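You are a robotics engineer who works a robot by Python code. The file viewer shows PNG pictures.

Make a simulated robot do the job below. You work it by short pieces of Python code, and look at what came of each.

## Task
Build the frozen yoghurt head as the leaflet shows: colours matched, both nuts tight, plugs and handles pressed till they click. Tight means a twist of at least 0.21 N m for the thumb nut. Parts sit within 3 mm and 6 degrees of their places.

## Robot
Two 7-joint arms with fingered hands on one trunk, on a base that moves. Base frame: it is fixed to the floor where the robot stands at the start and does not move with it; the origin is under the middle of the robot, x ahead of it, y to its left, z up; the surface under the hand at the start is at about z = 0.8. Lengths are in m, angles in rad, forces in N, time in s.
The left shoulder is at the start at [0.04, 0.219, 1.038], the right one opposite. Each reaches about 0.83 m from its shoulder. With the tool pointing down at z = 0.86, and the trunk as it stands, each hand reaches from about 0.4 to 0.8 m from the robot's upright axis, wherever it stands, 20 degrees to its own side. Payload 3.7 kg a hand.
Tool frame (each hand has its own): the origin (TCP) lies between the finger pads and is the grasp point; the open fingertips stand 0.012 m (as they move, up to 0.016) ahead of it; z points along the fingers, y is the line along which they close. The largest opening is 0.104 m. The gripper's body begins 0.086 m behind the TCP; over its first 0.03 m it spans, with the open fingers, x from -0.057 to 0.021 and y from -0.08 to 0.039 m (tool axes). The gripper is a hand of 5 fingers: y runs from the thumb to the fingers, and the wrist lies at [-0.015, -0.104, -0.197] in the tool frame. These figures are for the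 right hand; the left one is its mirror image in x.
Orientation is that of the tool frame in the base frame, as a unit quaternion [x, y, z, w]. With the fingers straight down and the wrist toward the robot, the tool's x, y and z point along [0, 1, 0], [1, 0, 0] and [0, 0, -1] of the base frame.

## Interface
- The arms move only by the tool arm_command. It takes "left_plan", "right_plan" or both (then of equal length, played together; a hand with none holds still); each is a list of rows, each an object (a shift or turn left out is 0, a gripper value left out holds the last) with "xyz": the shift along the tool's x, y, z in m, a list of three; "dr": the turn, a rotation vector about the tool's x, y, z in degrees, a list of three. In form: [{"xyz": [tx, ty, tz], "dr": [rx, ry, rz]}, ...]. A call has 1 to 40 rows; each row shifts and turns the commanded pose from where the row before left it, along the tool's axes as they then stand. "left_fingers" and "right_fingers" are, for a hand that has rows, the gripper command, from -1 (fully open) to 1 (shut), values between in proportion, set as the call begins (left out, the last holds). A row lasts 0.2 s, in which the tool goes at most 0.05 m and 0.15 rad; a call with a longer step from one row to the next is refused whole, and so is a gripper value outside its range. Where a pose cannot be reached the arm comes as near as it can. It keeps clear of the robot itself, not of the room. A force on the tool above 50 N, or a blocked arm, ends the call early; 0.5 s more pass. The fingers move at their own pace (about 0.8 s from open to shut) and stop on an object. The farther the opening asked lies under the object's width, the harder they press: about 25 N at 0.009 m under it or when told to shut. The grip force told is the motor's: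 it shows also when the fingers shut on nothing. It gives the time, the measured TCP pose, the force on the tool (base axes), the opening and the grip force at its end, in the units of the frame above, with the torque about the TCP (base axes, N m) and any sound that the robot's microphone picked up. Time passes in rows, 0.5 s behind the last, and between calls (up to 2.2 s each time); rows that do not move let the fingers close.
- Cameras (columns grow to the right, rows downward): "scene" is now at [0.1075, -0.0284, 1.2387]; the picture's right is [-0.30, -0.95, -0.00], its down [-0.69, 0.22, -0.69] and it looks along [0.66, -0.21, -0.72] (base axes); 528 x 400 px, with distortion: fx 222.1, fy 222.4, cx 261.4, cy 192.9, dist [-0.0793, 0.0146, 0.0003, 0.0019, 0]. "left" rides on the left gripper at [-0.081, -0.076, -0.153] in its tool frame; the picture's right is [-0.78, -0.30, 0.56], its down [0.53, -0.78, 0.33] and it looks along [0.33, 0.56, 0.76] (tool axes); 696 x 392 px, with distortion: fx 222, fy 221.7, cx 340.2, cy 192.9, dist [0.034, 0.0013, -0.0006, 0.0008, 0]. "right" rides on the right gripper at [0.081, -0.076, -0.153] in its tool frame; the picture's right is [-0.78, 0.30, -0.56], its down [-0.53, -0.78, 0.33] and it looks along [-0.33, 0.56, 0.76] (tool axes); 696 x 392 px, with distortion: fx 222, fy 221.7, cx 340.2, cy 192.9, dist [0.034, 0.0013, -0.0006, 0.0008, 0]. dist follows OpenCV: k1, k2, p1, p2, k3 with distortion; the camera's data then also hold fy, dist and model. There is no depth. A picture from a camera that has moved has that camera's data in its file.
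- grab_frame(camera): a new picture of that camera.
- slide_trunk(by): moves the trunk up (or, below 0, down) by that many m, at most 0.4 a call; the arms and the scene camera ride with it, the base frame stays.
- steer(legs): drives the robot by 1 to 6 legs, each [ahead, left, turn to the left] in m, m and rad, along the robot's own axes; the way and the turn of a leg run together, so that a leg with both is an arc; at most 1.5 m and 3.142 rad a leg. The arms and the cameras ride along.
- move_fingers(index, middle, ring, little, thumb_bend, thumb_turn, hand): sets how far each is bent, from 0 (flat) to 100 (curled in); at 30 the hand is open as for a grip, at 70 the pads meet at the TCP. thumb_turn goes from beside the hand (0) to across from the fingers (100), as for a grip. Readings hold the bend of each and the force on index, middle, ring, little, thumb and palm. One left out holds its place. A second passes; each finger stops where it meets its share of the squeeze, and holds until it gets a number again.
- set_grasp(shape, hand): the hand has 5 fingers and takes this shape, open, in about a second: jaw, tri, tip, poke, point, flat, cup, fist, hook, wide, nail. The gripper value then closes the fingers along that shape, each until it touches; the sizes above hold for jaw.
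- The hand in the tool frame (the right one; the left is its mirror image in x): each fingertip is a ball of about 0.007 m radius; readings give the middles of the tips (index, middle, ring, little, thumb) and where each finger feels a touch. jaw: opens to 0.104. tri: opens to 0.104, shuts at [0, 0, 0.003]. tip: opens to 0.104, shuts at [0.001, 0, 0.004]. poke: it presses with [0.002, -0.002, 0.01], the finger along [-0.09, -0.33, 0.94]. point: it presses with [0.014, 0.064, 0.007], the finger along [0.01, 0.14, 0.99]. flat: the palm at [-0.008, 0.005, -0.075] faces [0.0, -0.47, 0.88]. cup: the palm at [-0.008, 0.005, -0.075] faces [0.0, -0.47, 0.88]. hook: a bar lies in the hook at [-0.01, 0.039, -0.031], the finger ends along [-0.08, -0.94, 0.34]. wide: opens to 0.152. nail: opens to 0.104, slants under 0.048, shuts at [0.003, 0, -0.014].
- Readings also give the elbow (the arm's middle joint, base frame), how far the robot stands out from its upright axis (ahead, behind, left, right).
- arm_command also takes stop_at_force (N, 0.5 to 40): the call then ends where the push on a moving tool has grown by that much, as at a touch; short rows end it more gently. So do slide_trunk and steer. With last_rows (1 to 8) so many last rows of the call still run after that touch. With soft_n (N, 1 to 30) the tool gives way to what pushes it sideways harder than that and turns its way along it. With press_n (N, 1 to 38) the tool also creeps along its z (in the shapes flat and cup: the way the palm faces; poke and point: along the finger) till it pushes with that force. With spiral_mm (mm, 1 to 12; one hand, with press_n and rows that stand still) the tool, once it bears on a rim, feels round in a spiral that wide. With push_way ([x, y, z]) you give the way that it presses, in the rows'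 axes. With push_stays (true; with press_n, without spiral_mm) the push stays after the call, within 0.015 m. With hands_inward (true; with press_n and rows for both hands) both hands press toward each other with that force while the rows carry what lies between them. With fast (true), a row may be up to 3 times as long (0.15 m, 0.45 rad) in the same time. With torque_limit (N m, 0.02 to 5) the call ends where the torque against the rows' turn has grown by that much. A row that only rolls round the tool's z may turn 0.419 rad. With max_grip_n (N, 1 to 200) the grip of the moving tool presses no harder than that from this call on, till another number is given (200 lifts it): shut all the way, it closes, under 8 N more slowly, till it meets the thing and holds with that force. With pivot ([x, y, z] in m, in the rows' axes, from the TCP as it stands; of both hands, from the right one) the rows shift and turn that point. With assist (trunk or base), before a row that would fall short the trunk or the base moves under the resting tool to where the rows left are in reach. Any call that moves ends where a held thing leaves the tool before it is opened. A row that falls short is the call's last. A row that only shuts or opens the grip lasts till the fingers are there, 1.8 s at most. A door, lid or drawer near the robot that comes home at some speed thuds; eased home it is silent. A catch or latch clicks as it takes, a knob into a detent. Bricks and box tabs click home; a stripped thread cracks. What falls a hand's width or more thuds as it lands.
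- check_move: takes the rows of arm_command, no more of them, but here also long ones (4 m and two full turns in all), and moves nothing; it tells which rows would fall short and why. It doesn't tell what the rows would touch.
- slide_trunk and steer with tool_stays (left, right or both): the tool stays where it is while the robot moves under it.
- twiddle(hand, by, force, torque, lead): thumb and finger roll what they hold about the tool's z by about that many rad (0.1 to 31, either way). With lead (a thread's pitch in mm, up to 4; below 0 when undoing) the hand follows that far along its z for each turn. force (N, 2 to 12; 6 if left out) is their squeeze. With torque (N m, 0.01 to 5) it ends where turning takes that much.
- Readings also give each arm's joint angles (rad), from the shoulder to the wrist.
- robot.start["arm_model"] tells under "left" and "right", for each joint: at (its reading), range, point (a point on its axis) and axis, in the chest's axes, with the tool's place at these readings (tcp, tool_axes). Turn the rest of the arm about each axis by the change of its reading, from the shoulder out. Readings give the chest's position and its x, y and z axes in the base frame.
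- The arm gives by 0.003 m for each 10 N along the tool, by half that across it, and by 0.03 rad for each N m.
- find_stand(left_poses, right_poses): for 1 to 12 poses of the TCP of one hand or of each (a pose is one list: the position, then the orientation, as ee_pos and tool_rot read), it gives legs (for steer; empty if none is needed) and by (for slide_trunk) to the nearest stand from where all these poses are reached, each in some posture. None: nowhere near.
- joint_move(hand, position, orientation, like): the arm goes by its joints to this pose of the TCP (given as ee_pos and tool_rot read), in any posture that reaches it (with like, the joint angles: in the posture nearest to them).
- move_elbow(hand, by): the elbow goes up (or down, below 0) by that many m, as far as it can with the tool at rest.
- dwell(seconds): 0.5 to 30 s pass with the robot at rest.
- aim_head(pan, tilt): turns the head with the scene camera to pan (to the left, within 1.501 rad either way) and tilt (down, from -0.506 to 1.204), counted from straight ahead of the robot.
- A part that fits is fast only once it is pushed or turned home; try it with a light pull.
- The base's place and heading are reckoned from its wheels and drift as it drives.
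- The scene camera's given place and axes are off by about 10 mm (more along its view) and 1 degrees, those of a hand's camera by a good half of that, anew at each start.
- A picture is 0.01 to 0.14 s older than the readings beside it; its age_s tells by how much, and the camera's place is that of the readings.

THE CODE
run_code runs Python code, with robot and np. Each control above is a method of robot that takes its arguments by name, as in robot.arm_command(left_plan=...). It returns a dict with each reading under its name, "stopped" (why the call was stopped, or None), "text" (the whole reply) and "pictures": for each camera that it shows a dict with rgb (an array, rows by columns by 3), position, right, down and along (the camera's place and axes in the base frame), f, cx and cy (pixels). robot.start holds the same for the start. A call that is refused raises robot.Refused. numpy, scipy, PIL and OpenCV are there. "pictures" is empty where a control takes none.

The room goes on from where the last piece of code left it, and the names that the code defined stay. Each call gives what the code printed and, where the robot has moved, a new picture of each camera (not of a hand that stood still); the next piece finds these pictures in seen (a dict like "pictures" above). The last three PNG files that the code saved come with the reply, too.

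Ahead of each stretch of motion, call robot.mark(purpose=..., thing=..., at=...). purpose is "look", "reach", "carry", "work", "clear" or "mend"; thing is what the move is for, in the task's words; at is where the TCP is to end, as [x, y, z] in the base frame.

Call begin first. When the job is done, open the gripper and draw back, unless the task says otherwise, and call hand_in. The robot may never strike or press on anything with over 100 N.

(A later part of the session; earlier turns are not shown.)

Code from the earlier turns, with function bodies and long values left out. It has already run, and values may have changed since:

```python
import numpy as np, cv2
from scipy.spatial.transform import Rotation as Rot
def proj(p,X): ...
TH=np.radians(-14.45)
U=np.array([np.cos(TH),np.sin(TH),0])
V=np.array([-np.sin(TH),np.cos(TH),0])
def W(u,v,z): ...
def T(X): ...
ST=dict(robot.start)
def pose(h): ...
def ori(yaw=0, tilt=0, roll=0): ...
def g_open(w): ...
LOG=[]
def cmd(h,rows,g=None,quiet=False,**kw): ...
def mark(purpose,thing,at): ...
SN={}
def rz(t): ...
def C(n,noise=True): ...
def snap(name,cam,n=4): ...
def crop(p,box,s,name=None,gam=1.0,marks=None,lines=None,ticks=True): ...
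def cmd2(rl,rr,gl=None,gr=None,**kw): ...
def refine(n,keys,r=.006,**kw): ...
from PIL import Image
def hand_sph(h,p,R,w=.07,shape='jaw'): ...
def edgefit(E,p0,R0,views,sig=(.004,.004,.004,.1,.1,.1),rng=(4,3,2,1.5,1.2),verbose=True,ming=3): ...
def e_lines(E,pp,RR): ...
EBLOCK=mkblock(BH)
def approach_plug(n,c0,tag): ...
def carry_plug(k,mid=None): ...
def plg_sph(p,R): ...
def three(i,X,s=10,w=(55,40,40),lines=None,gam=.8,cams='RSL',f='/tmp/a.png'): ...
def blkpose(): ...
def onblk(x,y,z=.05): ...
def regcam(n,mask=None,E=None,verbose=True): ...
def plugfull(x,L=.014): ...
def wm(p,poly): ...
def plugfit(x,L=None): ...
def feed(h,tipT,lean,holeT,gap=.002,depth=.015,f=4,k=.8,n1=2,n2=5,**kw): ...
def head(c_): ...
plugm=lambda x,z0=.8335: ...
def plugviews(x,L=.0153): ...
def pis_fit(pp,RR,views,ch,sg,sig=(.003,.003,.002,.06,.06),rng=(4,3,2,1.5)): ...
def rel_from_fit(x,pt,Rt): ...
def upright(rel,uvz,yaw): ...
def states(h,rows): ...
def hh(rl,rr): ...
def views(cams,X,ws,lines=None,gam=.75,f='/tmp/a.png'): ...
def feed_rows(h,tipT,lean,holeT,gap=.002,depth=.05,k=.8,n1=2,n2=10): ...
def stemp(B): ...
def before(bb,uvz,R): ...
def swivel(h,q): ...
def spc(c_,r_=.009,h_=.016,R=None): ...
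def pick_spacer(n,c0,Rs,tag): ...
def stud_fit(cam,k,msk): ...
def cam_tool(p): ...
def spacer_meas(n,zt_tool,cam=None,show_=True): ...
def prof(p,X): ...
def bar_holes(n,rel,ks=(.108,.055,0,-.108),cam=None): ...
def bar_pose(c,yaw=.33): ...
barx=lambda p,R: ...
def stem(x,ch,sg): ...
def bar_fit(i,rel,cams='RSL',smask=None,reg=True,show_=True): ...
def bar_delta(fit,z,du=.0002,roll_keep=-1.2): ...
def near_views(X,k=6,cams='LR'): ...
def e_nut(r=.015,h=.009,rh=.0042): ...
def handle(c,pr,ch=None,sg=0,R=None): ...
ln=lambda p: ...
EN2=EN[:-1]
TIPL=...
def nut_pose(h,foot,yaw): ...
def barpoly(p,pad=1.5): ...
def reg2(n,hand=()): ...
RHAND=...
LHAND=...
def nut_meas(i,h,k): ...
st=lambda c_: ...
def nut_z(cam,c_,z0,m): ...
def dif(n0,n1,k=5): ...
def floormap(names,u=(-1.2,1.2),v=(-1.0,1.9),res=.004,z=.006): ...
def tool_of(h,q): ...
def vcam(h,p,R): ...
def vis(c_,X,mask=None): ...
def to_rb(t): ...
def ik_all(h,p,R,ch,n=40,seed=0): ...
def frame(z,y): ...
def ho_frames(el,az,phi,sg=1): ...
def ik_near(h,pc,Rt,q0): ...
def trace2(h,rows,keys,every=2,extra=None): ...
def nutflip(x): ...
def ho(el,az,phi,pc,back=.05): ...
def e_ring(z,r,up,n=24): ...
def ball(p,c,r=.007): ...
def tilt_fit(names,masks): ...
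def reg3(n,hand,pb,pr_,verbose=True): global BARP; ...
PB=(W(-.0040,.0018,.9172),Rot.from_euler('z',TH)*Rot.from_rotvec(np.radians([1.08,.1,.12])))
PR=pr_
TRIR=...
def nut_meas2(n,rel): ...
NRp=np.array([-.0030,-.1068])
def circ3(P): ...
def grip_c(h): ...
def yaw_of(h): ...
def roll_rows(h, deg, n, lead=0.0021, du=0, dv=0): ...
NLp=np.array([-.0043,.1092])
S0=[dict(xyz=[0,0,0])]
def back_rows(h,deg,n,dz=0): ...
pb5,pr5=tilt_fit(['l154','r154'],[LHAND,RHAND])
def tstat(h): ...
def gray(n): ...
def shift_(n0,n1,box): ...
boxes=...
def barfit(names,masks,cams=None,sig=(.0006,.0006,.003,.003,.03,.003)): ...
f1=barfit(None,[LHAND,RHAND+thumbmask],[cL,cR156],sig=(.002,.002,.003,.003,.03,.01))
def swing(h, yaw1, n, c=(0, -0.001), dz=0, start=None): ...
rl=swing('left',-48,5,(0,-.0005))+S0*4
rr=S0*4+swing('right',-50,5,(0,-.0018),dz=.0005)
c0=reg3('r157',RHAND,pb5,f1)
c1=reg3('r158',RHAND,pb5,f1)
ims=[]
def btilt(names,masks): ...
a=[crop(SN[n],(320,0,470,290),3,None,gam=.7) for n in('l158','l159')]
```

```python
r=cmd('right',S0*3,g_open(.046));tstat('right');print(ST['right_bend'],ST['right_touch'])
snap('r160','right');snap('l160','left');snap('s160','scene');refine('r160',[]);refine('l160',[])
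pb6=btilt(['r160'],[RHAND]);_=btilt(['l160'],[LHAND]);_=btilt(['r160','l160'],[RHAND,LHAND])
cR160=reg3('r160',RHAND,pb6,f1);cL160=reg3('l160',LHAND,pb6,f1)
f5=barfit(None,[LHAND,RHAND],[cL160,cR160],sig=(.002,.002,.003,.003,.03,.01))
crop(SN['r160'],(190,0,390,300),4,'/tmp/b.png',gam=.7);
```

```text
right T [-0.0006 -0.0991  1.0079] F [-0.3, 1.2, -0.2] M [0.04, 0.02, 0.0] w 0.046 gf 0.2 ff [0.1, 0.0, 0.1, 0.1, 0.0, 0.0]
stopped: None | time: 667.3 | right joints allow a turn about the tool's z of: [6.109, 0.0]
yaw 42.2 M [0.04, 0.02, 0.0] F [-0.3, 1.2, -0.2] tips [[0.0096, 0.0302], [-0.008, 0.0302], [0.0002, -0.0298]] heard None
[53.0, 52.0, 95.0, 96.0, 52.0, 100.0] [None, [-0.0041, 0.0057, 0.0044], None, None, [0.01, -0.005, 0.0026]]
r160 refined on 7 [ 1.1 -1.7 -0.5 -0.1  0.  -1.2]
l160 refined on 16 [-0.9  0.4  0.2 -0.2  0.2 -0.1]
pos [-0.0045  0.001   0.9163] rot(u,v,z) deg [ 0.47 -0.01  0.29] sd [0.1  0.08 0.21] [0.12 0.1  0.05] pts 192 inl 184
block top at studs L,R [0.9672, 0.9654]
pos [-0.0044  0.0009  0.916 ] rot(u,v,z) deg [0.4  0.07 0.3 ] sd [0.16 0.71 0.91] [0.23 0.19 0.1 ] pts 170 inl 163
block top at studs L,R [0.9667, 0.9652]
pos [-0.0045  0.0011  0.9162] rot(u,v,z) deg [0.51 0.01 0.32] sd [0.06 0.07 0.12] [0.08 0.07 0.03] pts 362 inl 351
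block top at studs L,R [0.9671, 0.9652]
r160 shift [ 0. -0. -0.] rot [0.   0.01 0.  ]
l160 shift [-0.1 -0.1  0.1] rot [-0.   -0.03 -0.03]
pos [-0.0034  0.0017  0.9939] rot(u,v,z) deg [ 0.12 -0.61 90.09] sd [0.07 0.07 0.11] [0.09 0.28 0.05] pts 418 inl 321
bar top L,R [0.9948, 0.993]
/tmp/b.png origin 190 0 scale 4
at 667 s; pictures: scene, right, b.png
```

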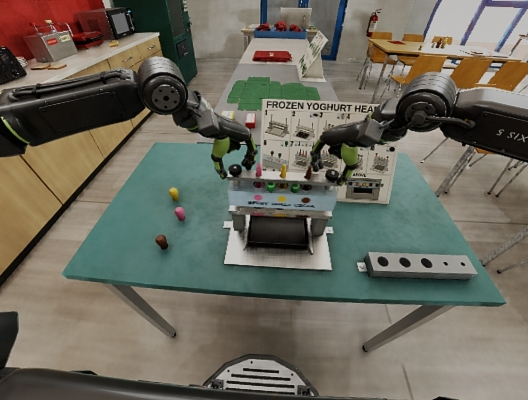

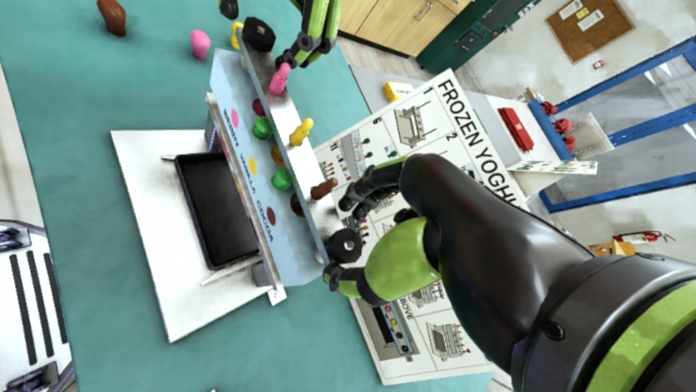

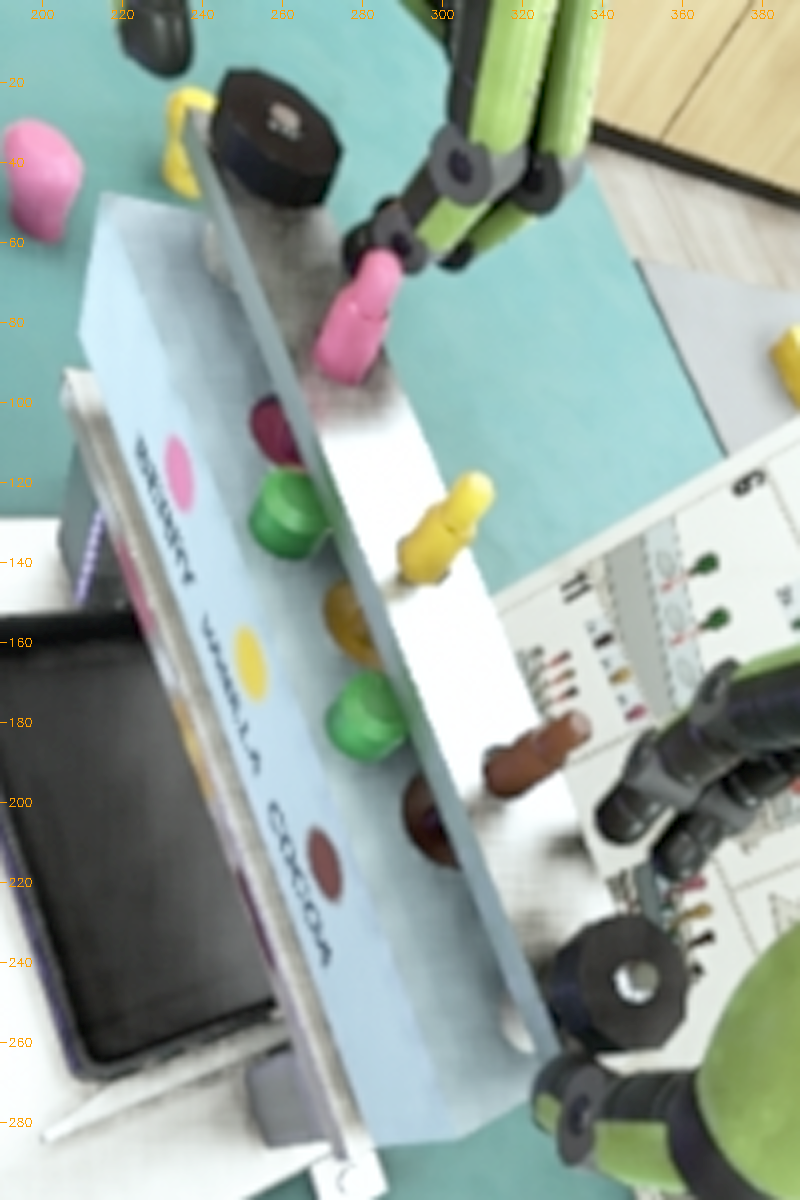

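```python
def nutfit(c0,z0,vs):
    best=None
    o=[]
    for ph in(0,12,24):
        o.append(edgefit(EN2,W(*c0,z0),Rot.from_euler('z',TH+np.radians(ph)),vs,sig=(.002,.002,.003,.002,.002,.3),rng=(3,2,1.5,1.2),ming=1.5))
    return np.mean([e[0] for e in o],0),o
nL,oL=nutfit(NLp,1.0105,[wm(cR160,RHAND),wm(cL160,TIPL)]);pt,Rt=cam_tool(cL160);print('left nut',np.round(T(nL),4),'in tool',np.round(Rt.inv().apply(nL-pt),4))
nR,oR=nutfit((-.003,-.1075),1.0078,[wm(cR160,TRIR),wm(cL160,TIPL)]);pt,Rt=cam_tool(cR160);print('right nut',np.round(T(nR),4),'in tool',np.round(Rt.inv().apply(nR-pt),4),'tcp',np.round(T(pt),4))
views([cL160,cR160],nR,[30,45],lambda p:e_lines(EN2,*oR[0]),gam=.6)
print(LOG[-2]['text'][-900:])
```

```text
pos [-0.0045  0.1092  1.0103] rot(u,v,z) deg [  0.02  -0.02 -11.42] sd [0.17 0.17 0.18] [0.11 0.11 1.95] pts 62 inl 58
pos [-0.0045  0.1093  1.0102] rot(u,v,z) deg [ 0.01 -0.02 22.79] sd [0.21 0.21 0.2 ] [0.11 0.11 2.29] pts 58 inl 55
pos [-0.0045  0.1092  1.0102] rot(u,v,z) deg [ 0.01 -0.02 23.01] sd [0.21 0.21 0.2 ] [0.11 0.11 2.32] pts 59 inl 55
left nut [-0.0045  0.1092  1.0102] in tool [-0.0007 -0.0005 -0.0008]
pos [-0.003  -0.1067  1.0082] rot(u,v,z) deg [ 0.01 -0.01  2.41] sd [0.14 0.21 0.18] [0.11 0.11 2.21] pts 76 inl 63
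pos [-0.003  -0.1069  1.0081] rot(u,v,z) deg [ 0.02 -0.02 18.34] sd [0.13 0.14 0.14] [0.11 0.11 1.89] pts 78 inl 69
pos [-0.003  -0.1069  1.0081] rot(u,v,z) deg [ 0.02 -0.02 18.52] sd [0.13 0.14 0.14] [0.11 0.11 1.89] pts 79 inl 69
right nut [-0.003  -0.1068  1.0081] in tool [-0.0038 -0.0062 -0.0014] tcp [-0.001  -0.0998  1.0069]
origin 370 6 scale 10; origin 303 199 scale 7; 
right_moment: [0.06, -0.06, -0.04]
right_grip_width: 0.0046
right_gripper_force: 24.7
right_shape: tri
right_bend: [70.0, 66.0, 100.0, 100.0, 68.0, 95.0]
right_finger forces: [0.1, 14.1, 0.0, 0.0, 22.7, 0.0]
right_fingertips: [[0.0101, 0.0047, 0.0031], [-0.0049, 0.0096, 0.0051], [-0.0252, -0.0053, -0.0648], [-0.0371, -0.0056, -0.0701], [0.0146, -0.0036, -0.0019]]
right_touch: [-, [-0.0041, 0.0057, 0.0044], -, -, [0.01, -0.005, 0.0026]]
right_joint angles: [2.082, 0.881, -1.883, 1.922, -1.442, 0.897, -2.808]
right_elbow: [0.1283, -0.4049, 1.2016]
right joints allow a turn about the tool's z of: [6.109, 0.0]
trunk travel left (down, up): [-0.34, 0.132]
robot x, y, heading: [0.0094, 0.0904, -0.245]
stands out: [0.545, 0.379, 0.486, 0.52]
chest position: [0.0153, 0.0925, 1.1013]
chest axes: [[0.97, -0.243, -0.0024], [0.243, 0.97, -0.0033], [0.0031, 0.0026, 1.0]]
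head pan, tilt: [0.051, 0.78]
at 667 s; pictures: a.png
```

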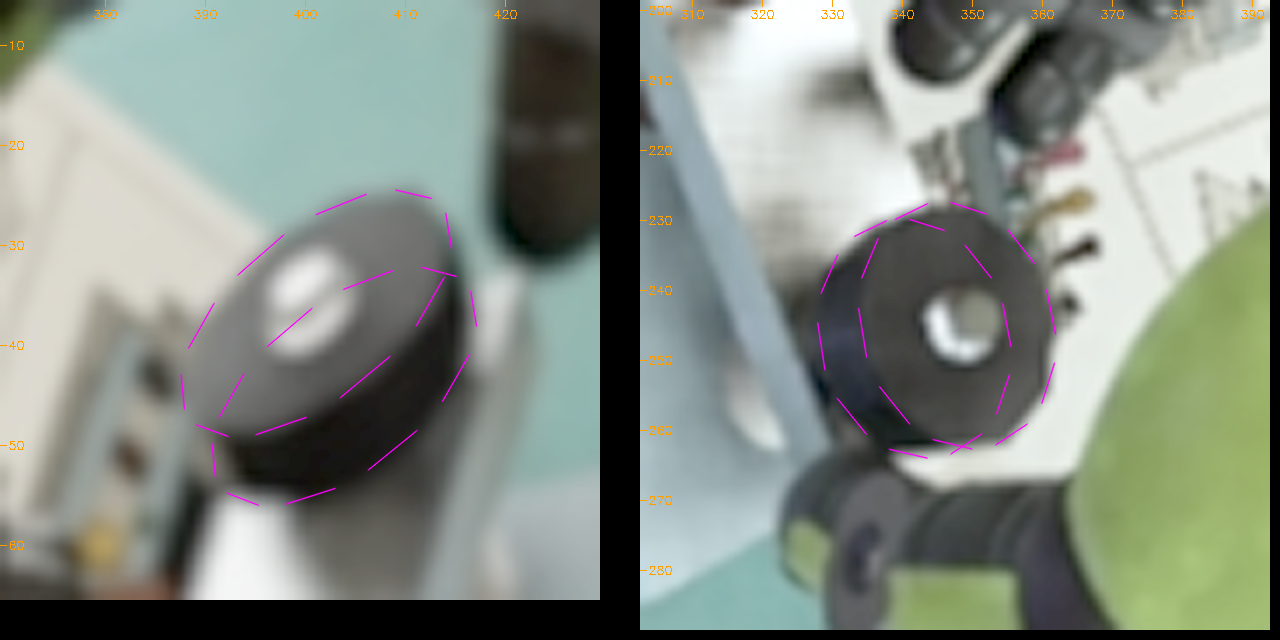

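```python
mark('mend','left thumb nut',pose('left')[0])
r=cmd('left',S0*2,1,max_grip_n=18);cL=grip_c('left');tstat('left')
r=cmd('left',roll_rows('left',-18,2,lead=.0013),None,pivot=[-.0005,-.0006,0],torque_limit=.35);tstat('left')
```

```text
left T [-0.0039  0.1087  1.0094] F [-1.1, 1.4, 0.7] M [0.01, 0.0, -0.01] w 0.0198 gf 17.3 ff [8.1, 8.3, 0.0, 0.0, 17.3, 0.0]
stopped: None | time: 669.2 | left joints allow a turn about the tool's z of: [2.618, -3.142]
touch (array([-0.001 ,  0.0003]), np.float64(0.014267279954180886)) tips (array([0.0006, 0.0001]), np.float64(0.018836685816578373))
yaw -47.8 M [0.01, 0.0, -0.01] F [-1.1, 1.4, 0.7] tips [[-0.0086, 0.0165], [0.0083, 0.0173], [-0.0007, -0.0187]] heard None
left T [-0.0039  0.1081  1.0096] F [-3.1, 0.2, -0.3] M [-0.02, 0.0, -0.05] w 0.0187 gf 18.1 ff [8.9, 7.5, 0.0, 0.1, 17.8, 0.0]
stopped: None | time: 670.1 | left joints allow a turn about the tool's z of: [2.967, -2.967]
yaw -30.4 M [-0.02, 0.0, -0.05] F [-3.1, 0.2, -0.3] tips [[-0.0095, 0.0147], [0.0085, 0.0171], [0.002, -0.0201]] heard None
at 670 s; pictures: scene, left
```

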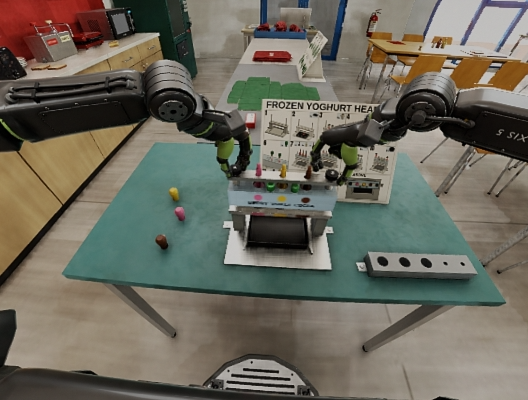

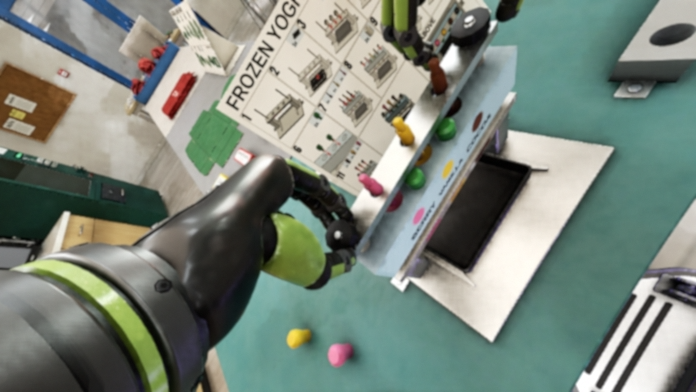

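```python
r=cmd('left',roll_rows('left',-32,2,lead=.0013),None,pivot=[-.0005,-.0006,0],torque_limit=.35);tstat('left')
def swing_to(h,yaw1,n,cT,off,z,start=None,lead_rows=1):
    # turn to table yaw yaw1 while tool point off goes onto the vertical through cT (table u,v), TCP height z
    p,R=start or pose(h);y=rz(-TH)@R.apply([0,1,0]);y0=np.degrees(np.arctan2(y[1],y[0]));off=np.array([*off,0.]);P0=p+R.apply(off);P1=W(*cT,z);rows=[]
    for i in range(1,n+1):
        R2=Rot.from_euler('z',np.radians((yaw1-y0)/n))*R;p2=P0+(P1-P0)*i/n-R2.apply(off)
        rows.append(dict(xyz=[float(x) for x in R.inv().apply(p2-p)],dr=[float(x) for x in np.degrees((R.inv()*R2).as_rotvec())]));p,R=p2,R2
    return rows
NRp=np.array([-.003,-.1069])
p,R=pose('right');d=W(*NRp,1.0078)-R.apply([.001,-.0012,0])-p;print(np.round(T(p),4),np.round(R.inv().apply(d),4))
rc=[dict(xyz=[float(x) for x in R.inv().apply(d)/2])]*2
rr=rc+S0*1+swing('right',-50,5,(.001,-.0012),start=(p+d,R));rl=S0*1+swing('left',-45,3,(0,-.0006))+S0*4
hh(rl,rr);print(robot.check_move(left_plan=rl,right_plan=rr)['text'])
```

```text
left T [-0.0036  0.1086  1.01  ] F [0.5, 1.0, -0.9] M [0.02, 0.03, -0.08] w 0.018 gf 18.2 ff [9.4, 8.0, 0.0, 0.0, 17.3, 0.0]
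stopped: None | time: 671.3 | left joints allow a turn about the tool's z of: [3.491, -2.269]
yaw 1.7 M [0.02, 0.03, -0.08] F [0.5, 1.0, -0.9] tips [[-0.0098, 0.0161], [0.0085, 0.0171], [-0.0004, -0.019]] heard None
[-0.0006 -0.0994  1.0079] [-0.0049 -0.0056 -0.0001]
hand to hand [0.07 0.09 0.12 0.12 0.09 0.07 0.07 0.06]
every row is in reach
left fingertips at the last pose, as now bent (base frame): [[0.498, 0.028, 1.006], [0.515, 0.037, 1.006], [0.518, 0.064, 1.075], [0.528, 0.07, 1.08], [0.489, 0.063, 1.007]]
right fingertips at the last pose, as now bent (base frame): [[0.463, -0.193, 1.005], [0.448, -0.201, 1.005], [0.416, -0.172, 1.064], [0.405, -0.176, 1.07], [0.429, -0.142, 1.004]]
at 671 s; pictures: scene, left
```

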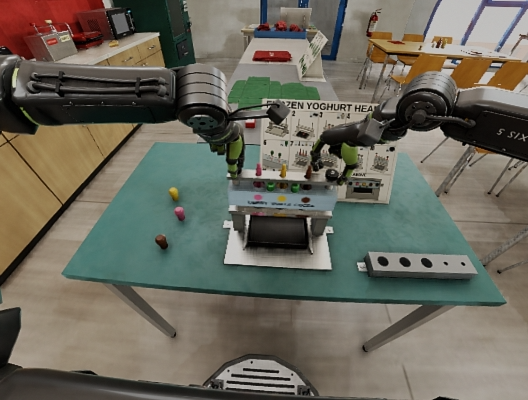

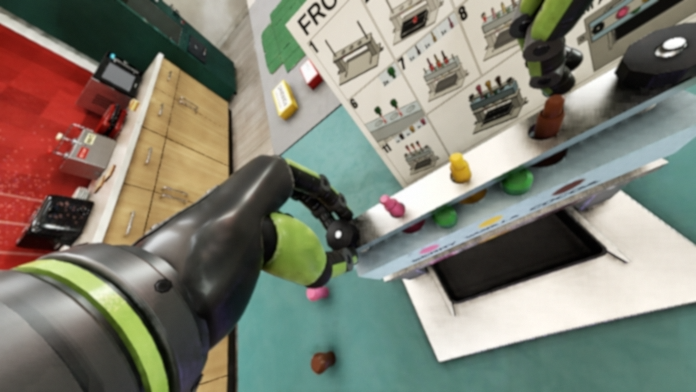

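```python
r=cmd('left',roll_rows('left',-56,4,lead=.0013),None,pivot=[-.0005,-.0006,0],torque_limit=.35);tstat('left')
snap('r161','right');snap('l161','left');refine('r161',[]);refine('l161',[])
_=btilt(['r161'],[RHAND])
print({k:tuple(round(float(x),2) for x in shift_('r160','r161',(b[0],b[1]+10,b[2],b[3]+10))[0]) for k,b in boxes.items()})
```

```text
left T [-0.006   0.1087  1.0109] F [0.7, -1.9, 0.2] M [-0.01, 0.03, -0.07] w 0.018 gf 18.1 ff [10.8, 7.7, 0.0, 0.0, 16.9, 0.0]
stopped: None | time: 672.6 | left joints allow a turn about the tool's z of: [4.538, -1.396]
yaw 58.0 M [-0.01, 0.03, -0.07] F [0.7, -1.9, 0.2] tips [[-0.0098, 0.0161], [0.0097, 0.0165], [-0.0012, -0.0197]] heard None
r161 refined on 7 [-0.1  0.1 -1.3  0.1  1.   0.1]
l161 refined on 3 [-0.2  0.2  0.2  0.3  0.3 -0. ]
pos [-0.0044  0.001   0.9164] rot(u,v,z) deg [ 0.59 -0.04  0.29] sd [0.1  0.08 0.21] [0.12 0.09 0.05] pts 197 inl 193
block top at studs L,R [0.9675, 0.9653]
Traceback (most recent call last):
  File "code304", line 4, in <module>
    print({k:tuple(round(float(x),2) for x in shift_('r160','r161',(b[0],b[1]+10,b[2],b[3]+10))[0]) for k,b in boxes.items()})
                                              ~~~~~~^^^^^^^^^^^^^^^^^^^^^^^^^^^^^^^^^^^^^^^^^^^
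  File "code293", line 5, in shift_
    cc,w=cv2.findTransformECC(a[y0:y1,x0:x1],b,w,cv2.MOTION_TRANSLATION,(3,100,1e-6),None,1);return np.round([w[0,2]-x0,w[1,2]-y0],2),round(cc,3)
         ~~~~~~~~~~~~~~~~~~~~^^^^^^^^^^^^^^^^^^^^^^^^^^^^^^^^^^^^^^^^^^^^^^^^^^^^^^^^^^^^^^^
cv2.error: OpenCV(4.12.0) /io/opencv/modules/video/src/ecc.cpp:589: error: (-7:Iterations do not converge) The algorithm stopped before its convergence. The correlation is going to be minimized. Images may be uncorrelated or non-overlapped in function 'findTransformECC'
at 673 s; pictures: scene, left
```

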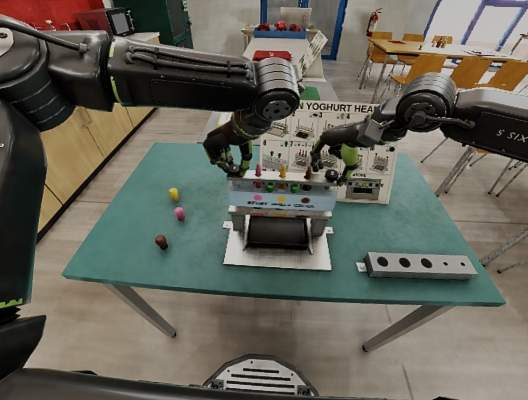

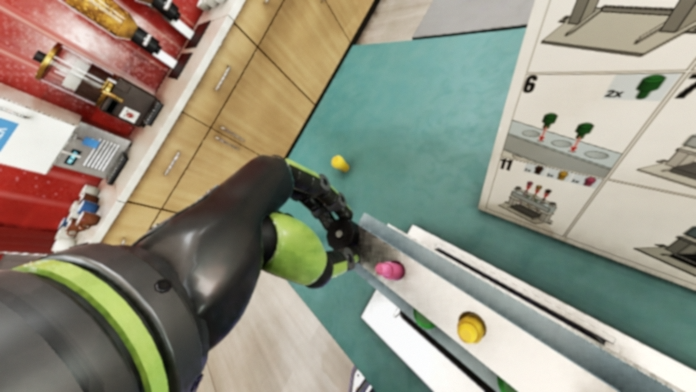

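```python
p,R=pose('right');d=W(*NRp,1.0078)-R.apply([.001,-.0012,0])-p
rc=[dict(xyz=[float(x) for x in R.inv().apply(d)/2])]*2
rr=S0*3+rc+swing('right',-50,5,(.001,-.0012),start=(p+d,R));rl=S0*1+swing('left',-45,5,(0,-.0006))+S0*4
hh(rl,rr)
mark('mend','right thumb nut',p+d)
r=cmd2(rl,rr,g_open(.044),g_open(.044))
snap('r162','right');cR_=reg3('r162',RHAND,pb6,f5)
nR,oR=nutfit(NRp,1.0081,[wm(cR_,TRIR)]);pt,Rt=cam_tool(cR_);print('right nut',np.round(T(nR),4),'in tool',np.round(Rt.inv().apply(nR-pt),4),'tcp',np.round(T(pt),4))
views([cR_],nR,[45],lambda p:e_lines(EN2,*oR[0]),gam=.6)
```

```text
hand to hand [0.06 0.07 0.06 0.08 0.11 0.12 0.09 0.07 0.07 0.06]
left T [-0.0052  0.1094  1.0107] F [-0.4, -0.5, -0.7] M [0.0, 0.02, 0.0] w 0.044 gf 0.0 ff [0.0, 0.0, 0.1, 0.1, 0.1, 0.1]
right T [-0.0021 -0.1138  1.0086] F [0.3, -0.8, -0.9] M [0.01, 0.01, -0.02] w 0.0433 gf 0.1 ff [0.1, 0.1, 0.0, 0.1, 0.1, 0.0]
stopped: None | time: 676.0 | left joints allow a turn about the tool's z of: [2.618, -1.571] | right joints allow a turn about the tool's z of: [4.538, -1.745]
r162 shift [ 0.5 -0.2  0. ] rot [-0.03  0.01 -0.12]
pos [-0.0032 -0.1064  1.0084] rot(u,v,z) deg [-0.  -0.   1.5] sd [0.28 0.74 0.99] [0.11 0.11 3.11] pts 31 inl 28
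pos [-0.0031 -0.1068  1.0079] rot(u,v,z) deg [ 0.    0.   15.54] sd [0.36 0.77 1.02] [0.11 0.11 2.79] pts 26 inl 26
pos [-0.0031 -0.1069  1.0078] rot(u,v,z) deg [ 0.01  0.   16.38] sd [0.34 0.75 0.99] [0.11 0.11 2.72] pts 28 inl 27
right nut [-0.0031 -0.1067  1.008 ] in tool [ 0.0041 -0.0064 -0.0014] tcp [-0.0022 -0.1143  1.0068]
origin 295 195 scale 7;
at 676 s; pictures: scene, right, left, a.png
```

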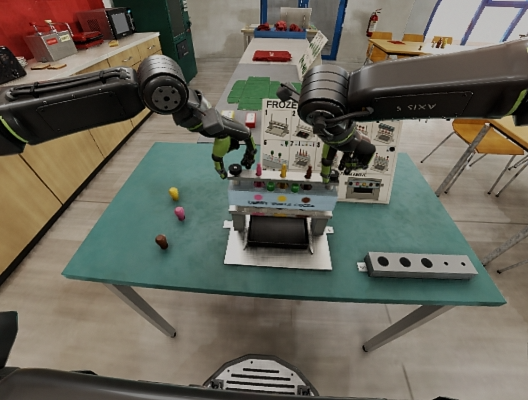

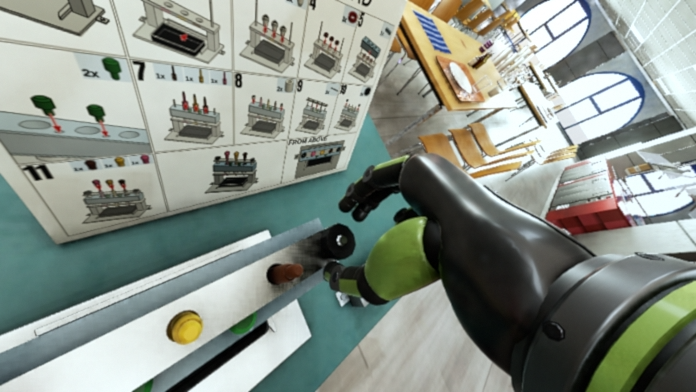

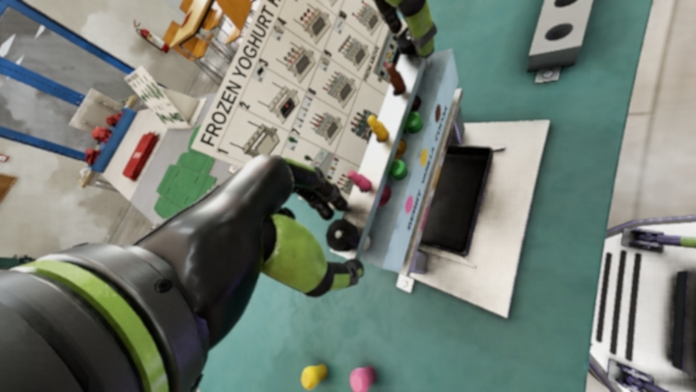

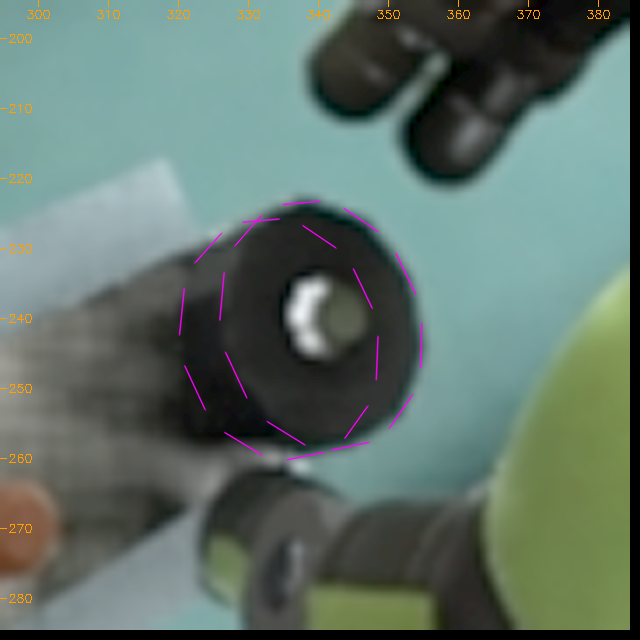

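```python
r=cmd('right',[dict(xyz=[.0031,-.0052,0])],None)
r=cmd('right',S0*2,1,max_grip_n=18);cR=grip_c('right');tstat('right')
```

```text
right T [-0.0034 -0.1074  1.0093] F [0.1, -0.9, -0.3] M [-0.02, 0.0, 0.01] w 0.0433 gf 0.0 ff [0.0, 0.0, 0.0, 0.1, 0.0, 0.0]
stopped: None | time: 676.7 | right joints allow a turn about the tool's z of: [4.538, -1.745]
right T [-0.0035 -0.1077  1.009 ] F [-0.6, -0.6, 0.5] M [0.02, 0.0, 0.04] w 0.0239 gf 12.9 ff [4.0, 4.5, 0.0, 0.0, 9.0, 0.0]
stopped: None | time: 678.2 | right joints allow a turn about the tool's z of: [4.538, -1.745]
touch (array([-0.0016, -0.0003]), np.float64(0.014473983849345885)) tips (array([-0.0003, -0.0008]), np.float64(0.01980553045396441))
yaw -50.4 M [0.02, 0.0, 0.04] F [-0.6, -0.6, 0.5] tips [[0.0095, 0.0164], [-0.0086, 0.0172], [-0.0005, -0.0206]] heard None
at 678 s; pictures: scene, right
```

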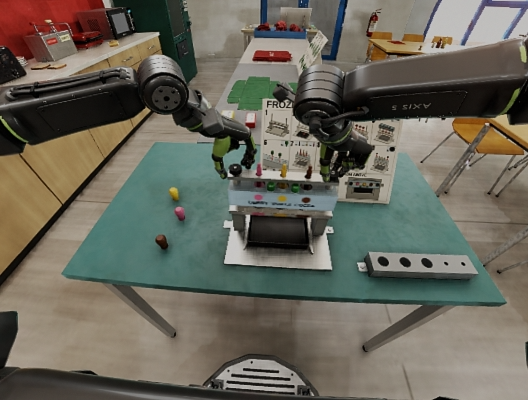

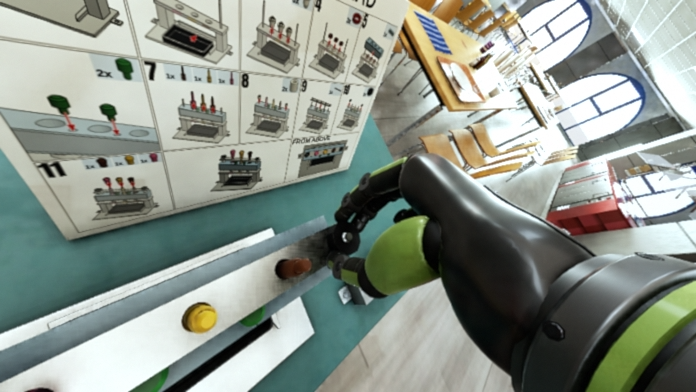

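```python
r=cmd('right',roll_rows('right',-85,7,lead=.0013),None,pivot=[0,-.0008,0],torque_limit=.19);tstat('right');print(ST['right_bend'])
snap('r163','right');snap('l163','left');refine('r163',[]);refine('l163',[])
_=btilt(['r163'],[RHAND]);pb7=btilt(['r163','l163'],[RHAND,LHAND])
```

```text
right T [-0.0021 -0.1053  1.0077] F [1.5, 0.5, 0.4] M [-0.01, 0.03, -0.2] w 0.0193 gf 17.8 ff [7.0, 13.9, 0.0, 0.0, 19.0, 0.1]
stopped: stopped in row 4 (right hand): the torque grew by the amount asked; the commanded pose is now the measured one | time: 679.4 | right joints allow a turn about the tool's z of: [4.887, -1.222] | stopped in row 4 (right hand): the torque grew by the amount asked; the commanded pose is now the measured one
yaw -24.7 M [-0.01, 0.03, -0.2] F [1.5, 0.5, 0.4] tips [[0.0094, 0.0145], [-0.0089, 0.0157], [0.004, -0.0193]] heard None
[64.0, 63.0, 100.0, 100.0, 61.0, 99.0]
r163 refined on 21 [ 0.1  1.5 -0.1 -0.5  0.3  0.4]
l163 refined on 19 [ 0.1  0.5 -0.2  1.6  0.2  0.3]
pos [-0.0051  0.0035  0.9184] rot(u,v,z) deg [0.46 0.04 0.28] sd [0.51 0.76 0.69] [0.84 0.53 0.27] pts 61 inl 59
block top at studs L,R [0.9693, 0.9675]
pos [-0.0037 -0.0022  0.9121] rot(u,v,z) deg [-0.5   0.69  0.03] sd [0.11 0.42 0.56] [0.18 0.14 0.08] pts 230 inl 212
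block top at studs L,R [0.9612, 0.9631]
at 679 s; pictures: scene, right
```

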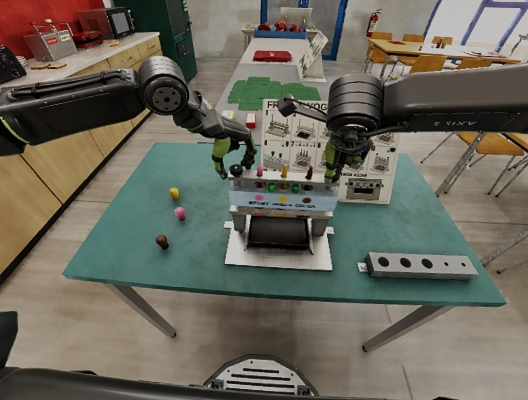

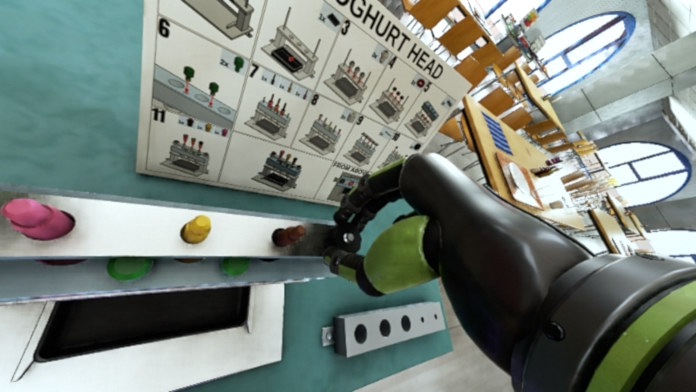

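```python
def rect(c_,cT,z,S=.024,N=480,gam=.45):
    g=np.linspace(S,-S,N);uu,vv=np.meshgrid(g,g,indexing='ij');P=W(*cT,z)+uu.reshape(-1,1)*U+vv.reshape(-1,1)*V
    uv=proj(c_,P).reshape(N,N,2).astype(np.float32);im=cv2.remap(c_['rgb'].astype(np.uint8),uv[...,0],uv[...,1],cv2.INTER_CUBIC);im=(255*(im/255.)**gam).astype(np.uint8)
    for a in range(0,360,6):
        d=np.array([-np.sin(np.radians(a)),-np.cos(np.radians(a))]);r0=N/2*(.0175/S);r1=N/2*((.020 if a%36==0 else .0183)/S)
        cv2.line(im,tuple(int(x) for x in N/2+d*r0),tuple(int(x) for x in N/2+d*r1),(255,0,0),1)
    return im
cs={n:reg3(n,RHAND if n[0]=='r' else LHAND,pb6,f5) for n in('r150','r156','r157','r158','r160','r161','r162','r163')}
ims=[rect(cs[n],NRp,1.0081,N=400) for n in cs]
Image.fromarray(np.vstack([np.hstack(ims[:4]),np.hstack(ims[4:])])).save('/tmp/a.png')
```

```text
r150 shift [-0.2 -0.7 -0.1] rot [-0.07  0.13  0.05]
r156 shift [ 0.7 -0.1 -0.6] rot [-0.07 -0.06  0.02]
r157 shift [ 0.  -0.1  0. ] rot [-0.02  0.   -0.06]
r158 shift [-0.5 -0.  -0.1] rot [ 0.03 -0.   -0.09]
r160 shift [ 0.  0. -0.] rot [ 0.    0.01 -0.  ]
r161 shift [-0.1  0.1 -0.2] rot [-0.03  0.02  0.03]
r162 shift [ 0.5 -0.2  0. ] rot [-0.03  0.01 -0.12]
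r163 shift [-0.1  0.5 -0.1] rot [-0.01  0.    0.01]
at 679 s; pictures: a.png
```

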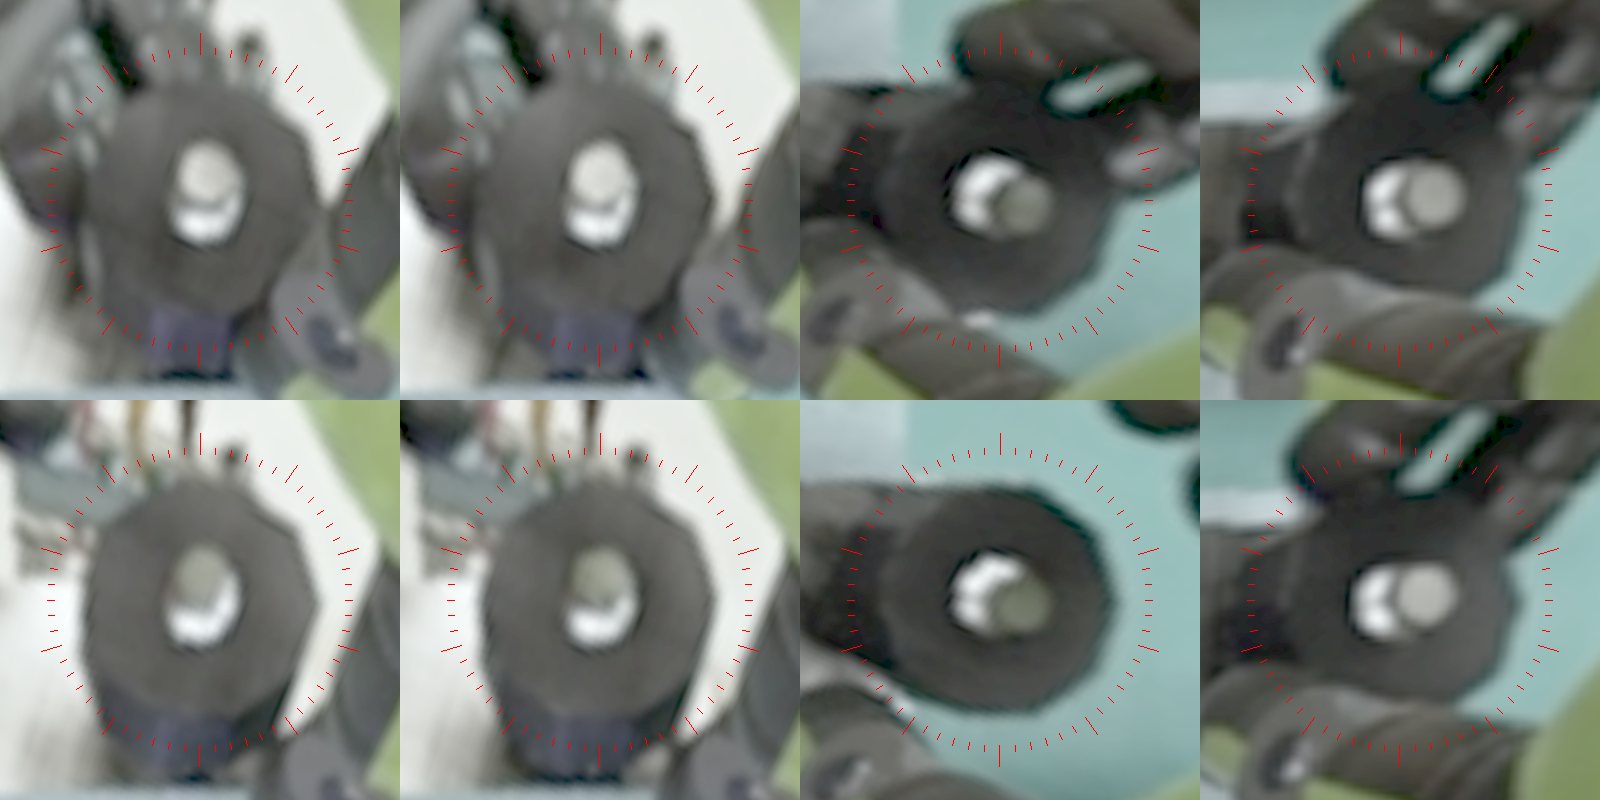

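```python
ims=[]
for n,pb_,pr_ in(('r149',PB,PR),('r150',pb6,f5),('r162',pb6,f5),('R146',PB,PR)):
    c_=reg3(n,RHAND,pb_,pr_);ims.append(rect(c_,NRp,1.0079,N=400))
Image.fromarray(np.hstack(ims)).save('/tmp/a.png')
a=[crop(SN[n],(195,60,300,300),5,None,gam=.7) for n in('r150','r161')]
Image.fromarray(np.hstack(a)).save('/tmp/b.png')
a=[crop(SN[n],(220,190,345,235),12,None,gam=.8) for n in('S112','s149','s160')]
Image.fromarray(np.vstack(a)).save('/tmp/c.png')
```

```text
r149 shift [ 1.4  0.9 -0.5] rot [ 0.    0.   -0.05]
r150 shift [-0.2 -0.7 -0.1] rot [-0.07  0.13  0.05]
r162 shift [ 0.5 -0.2  0. ] rot [-0.03  0.01 -0.12]
R146 shift [ 0.5 -0.2  0.5] rot [0.06 0.01 0.01]
at 679 s; pictures: a.png, b.png, c.png
```

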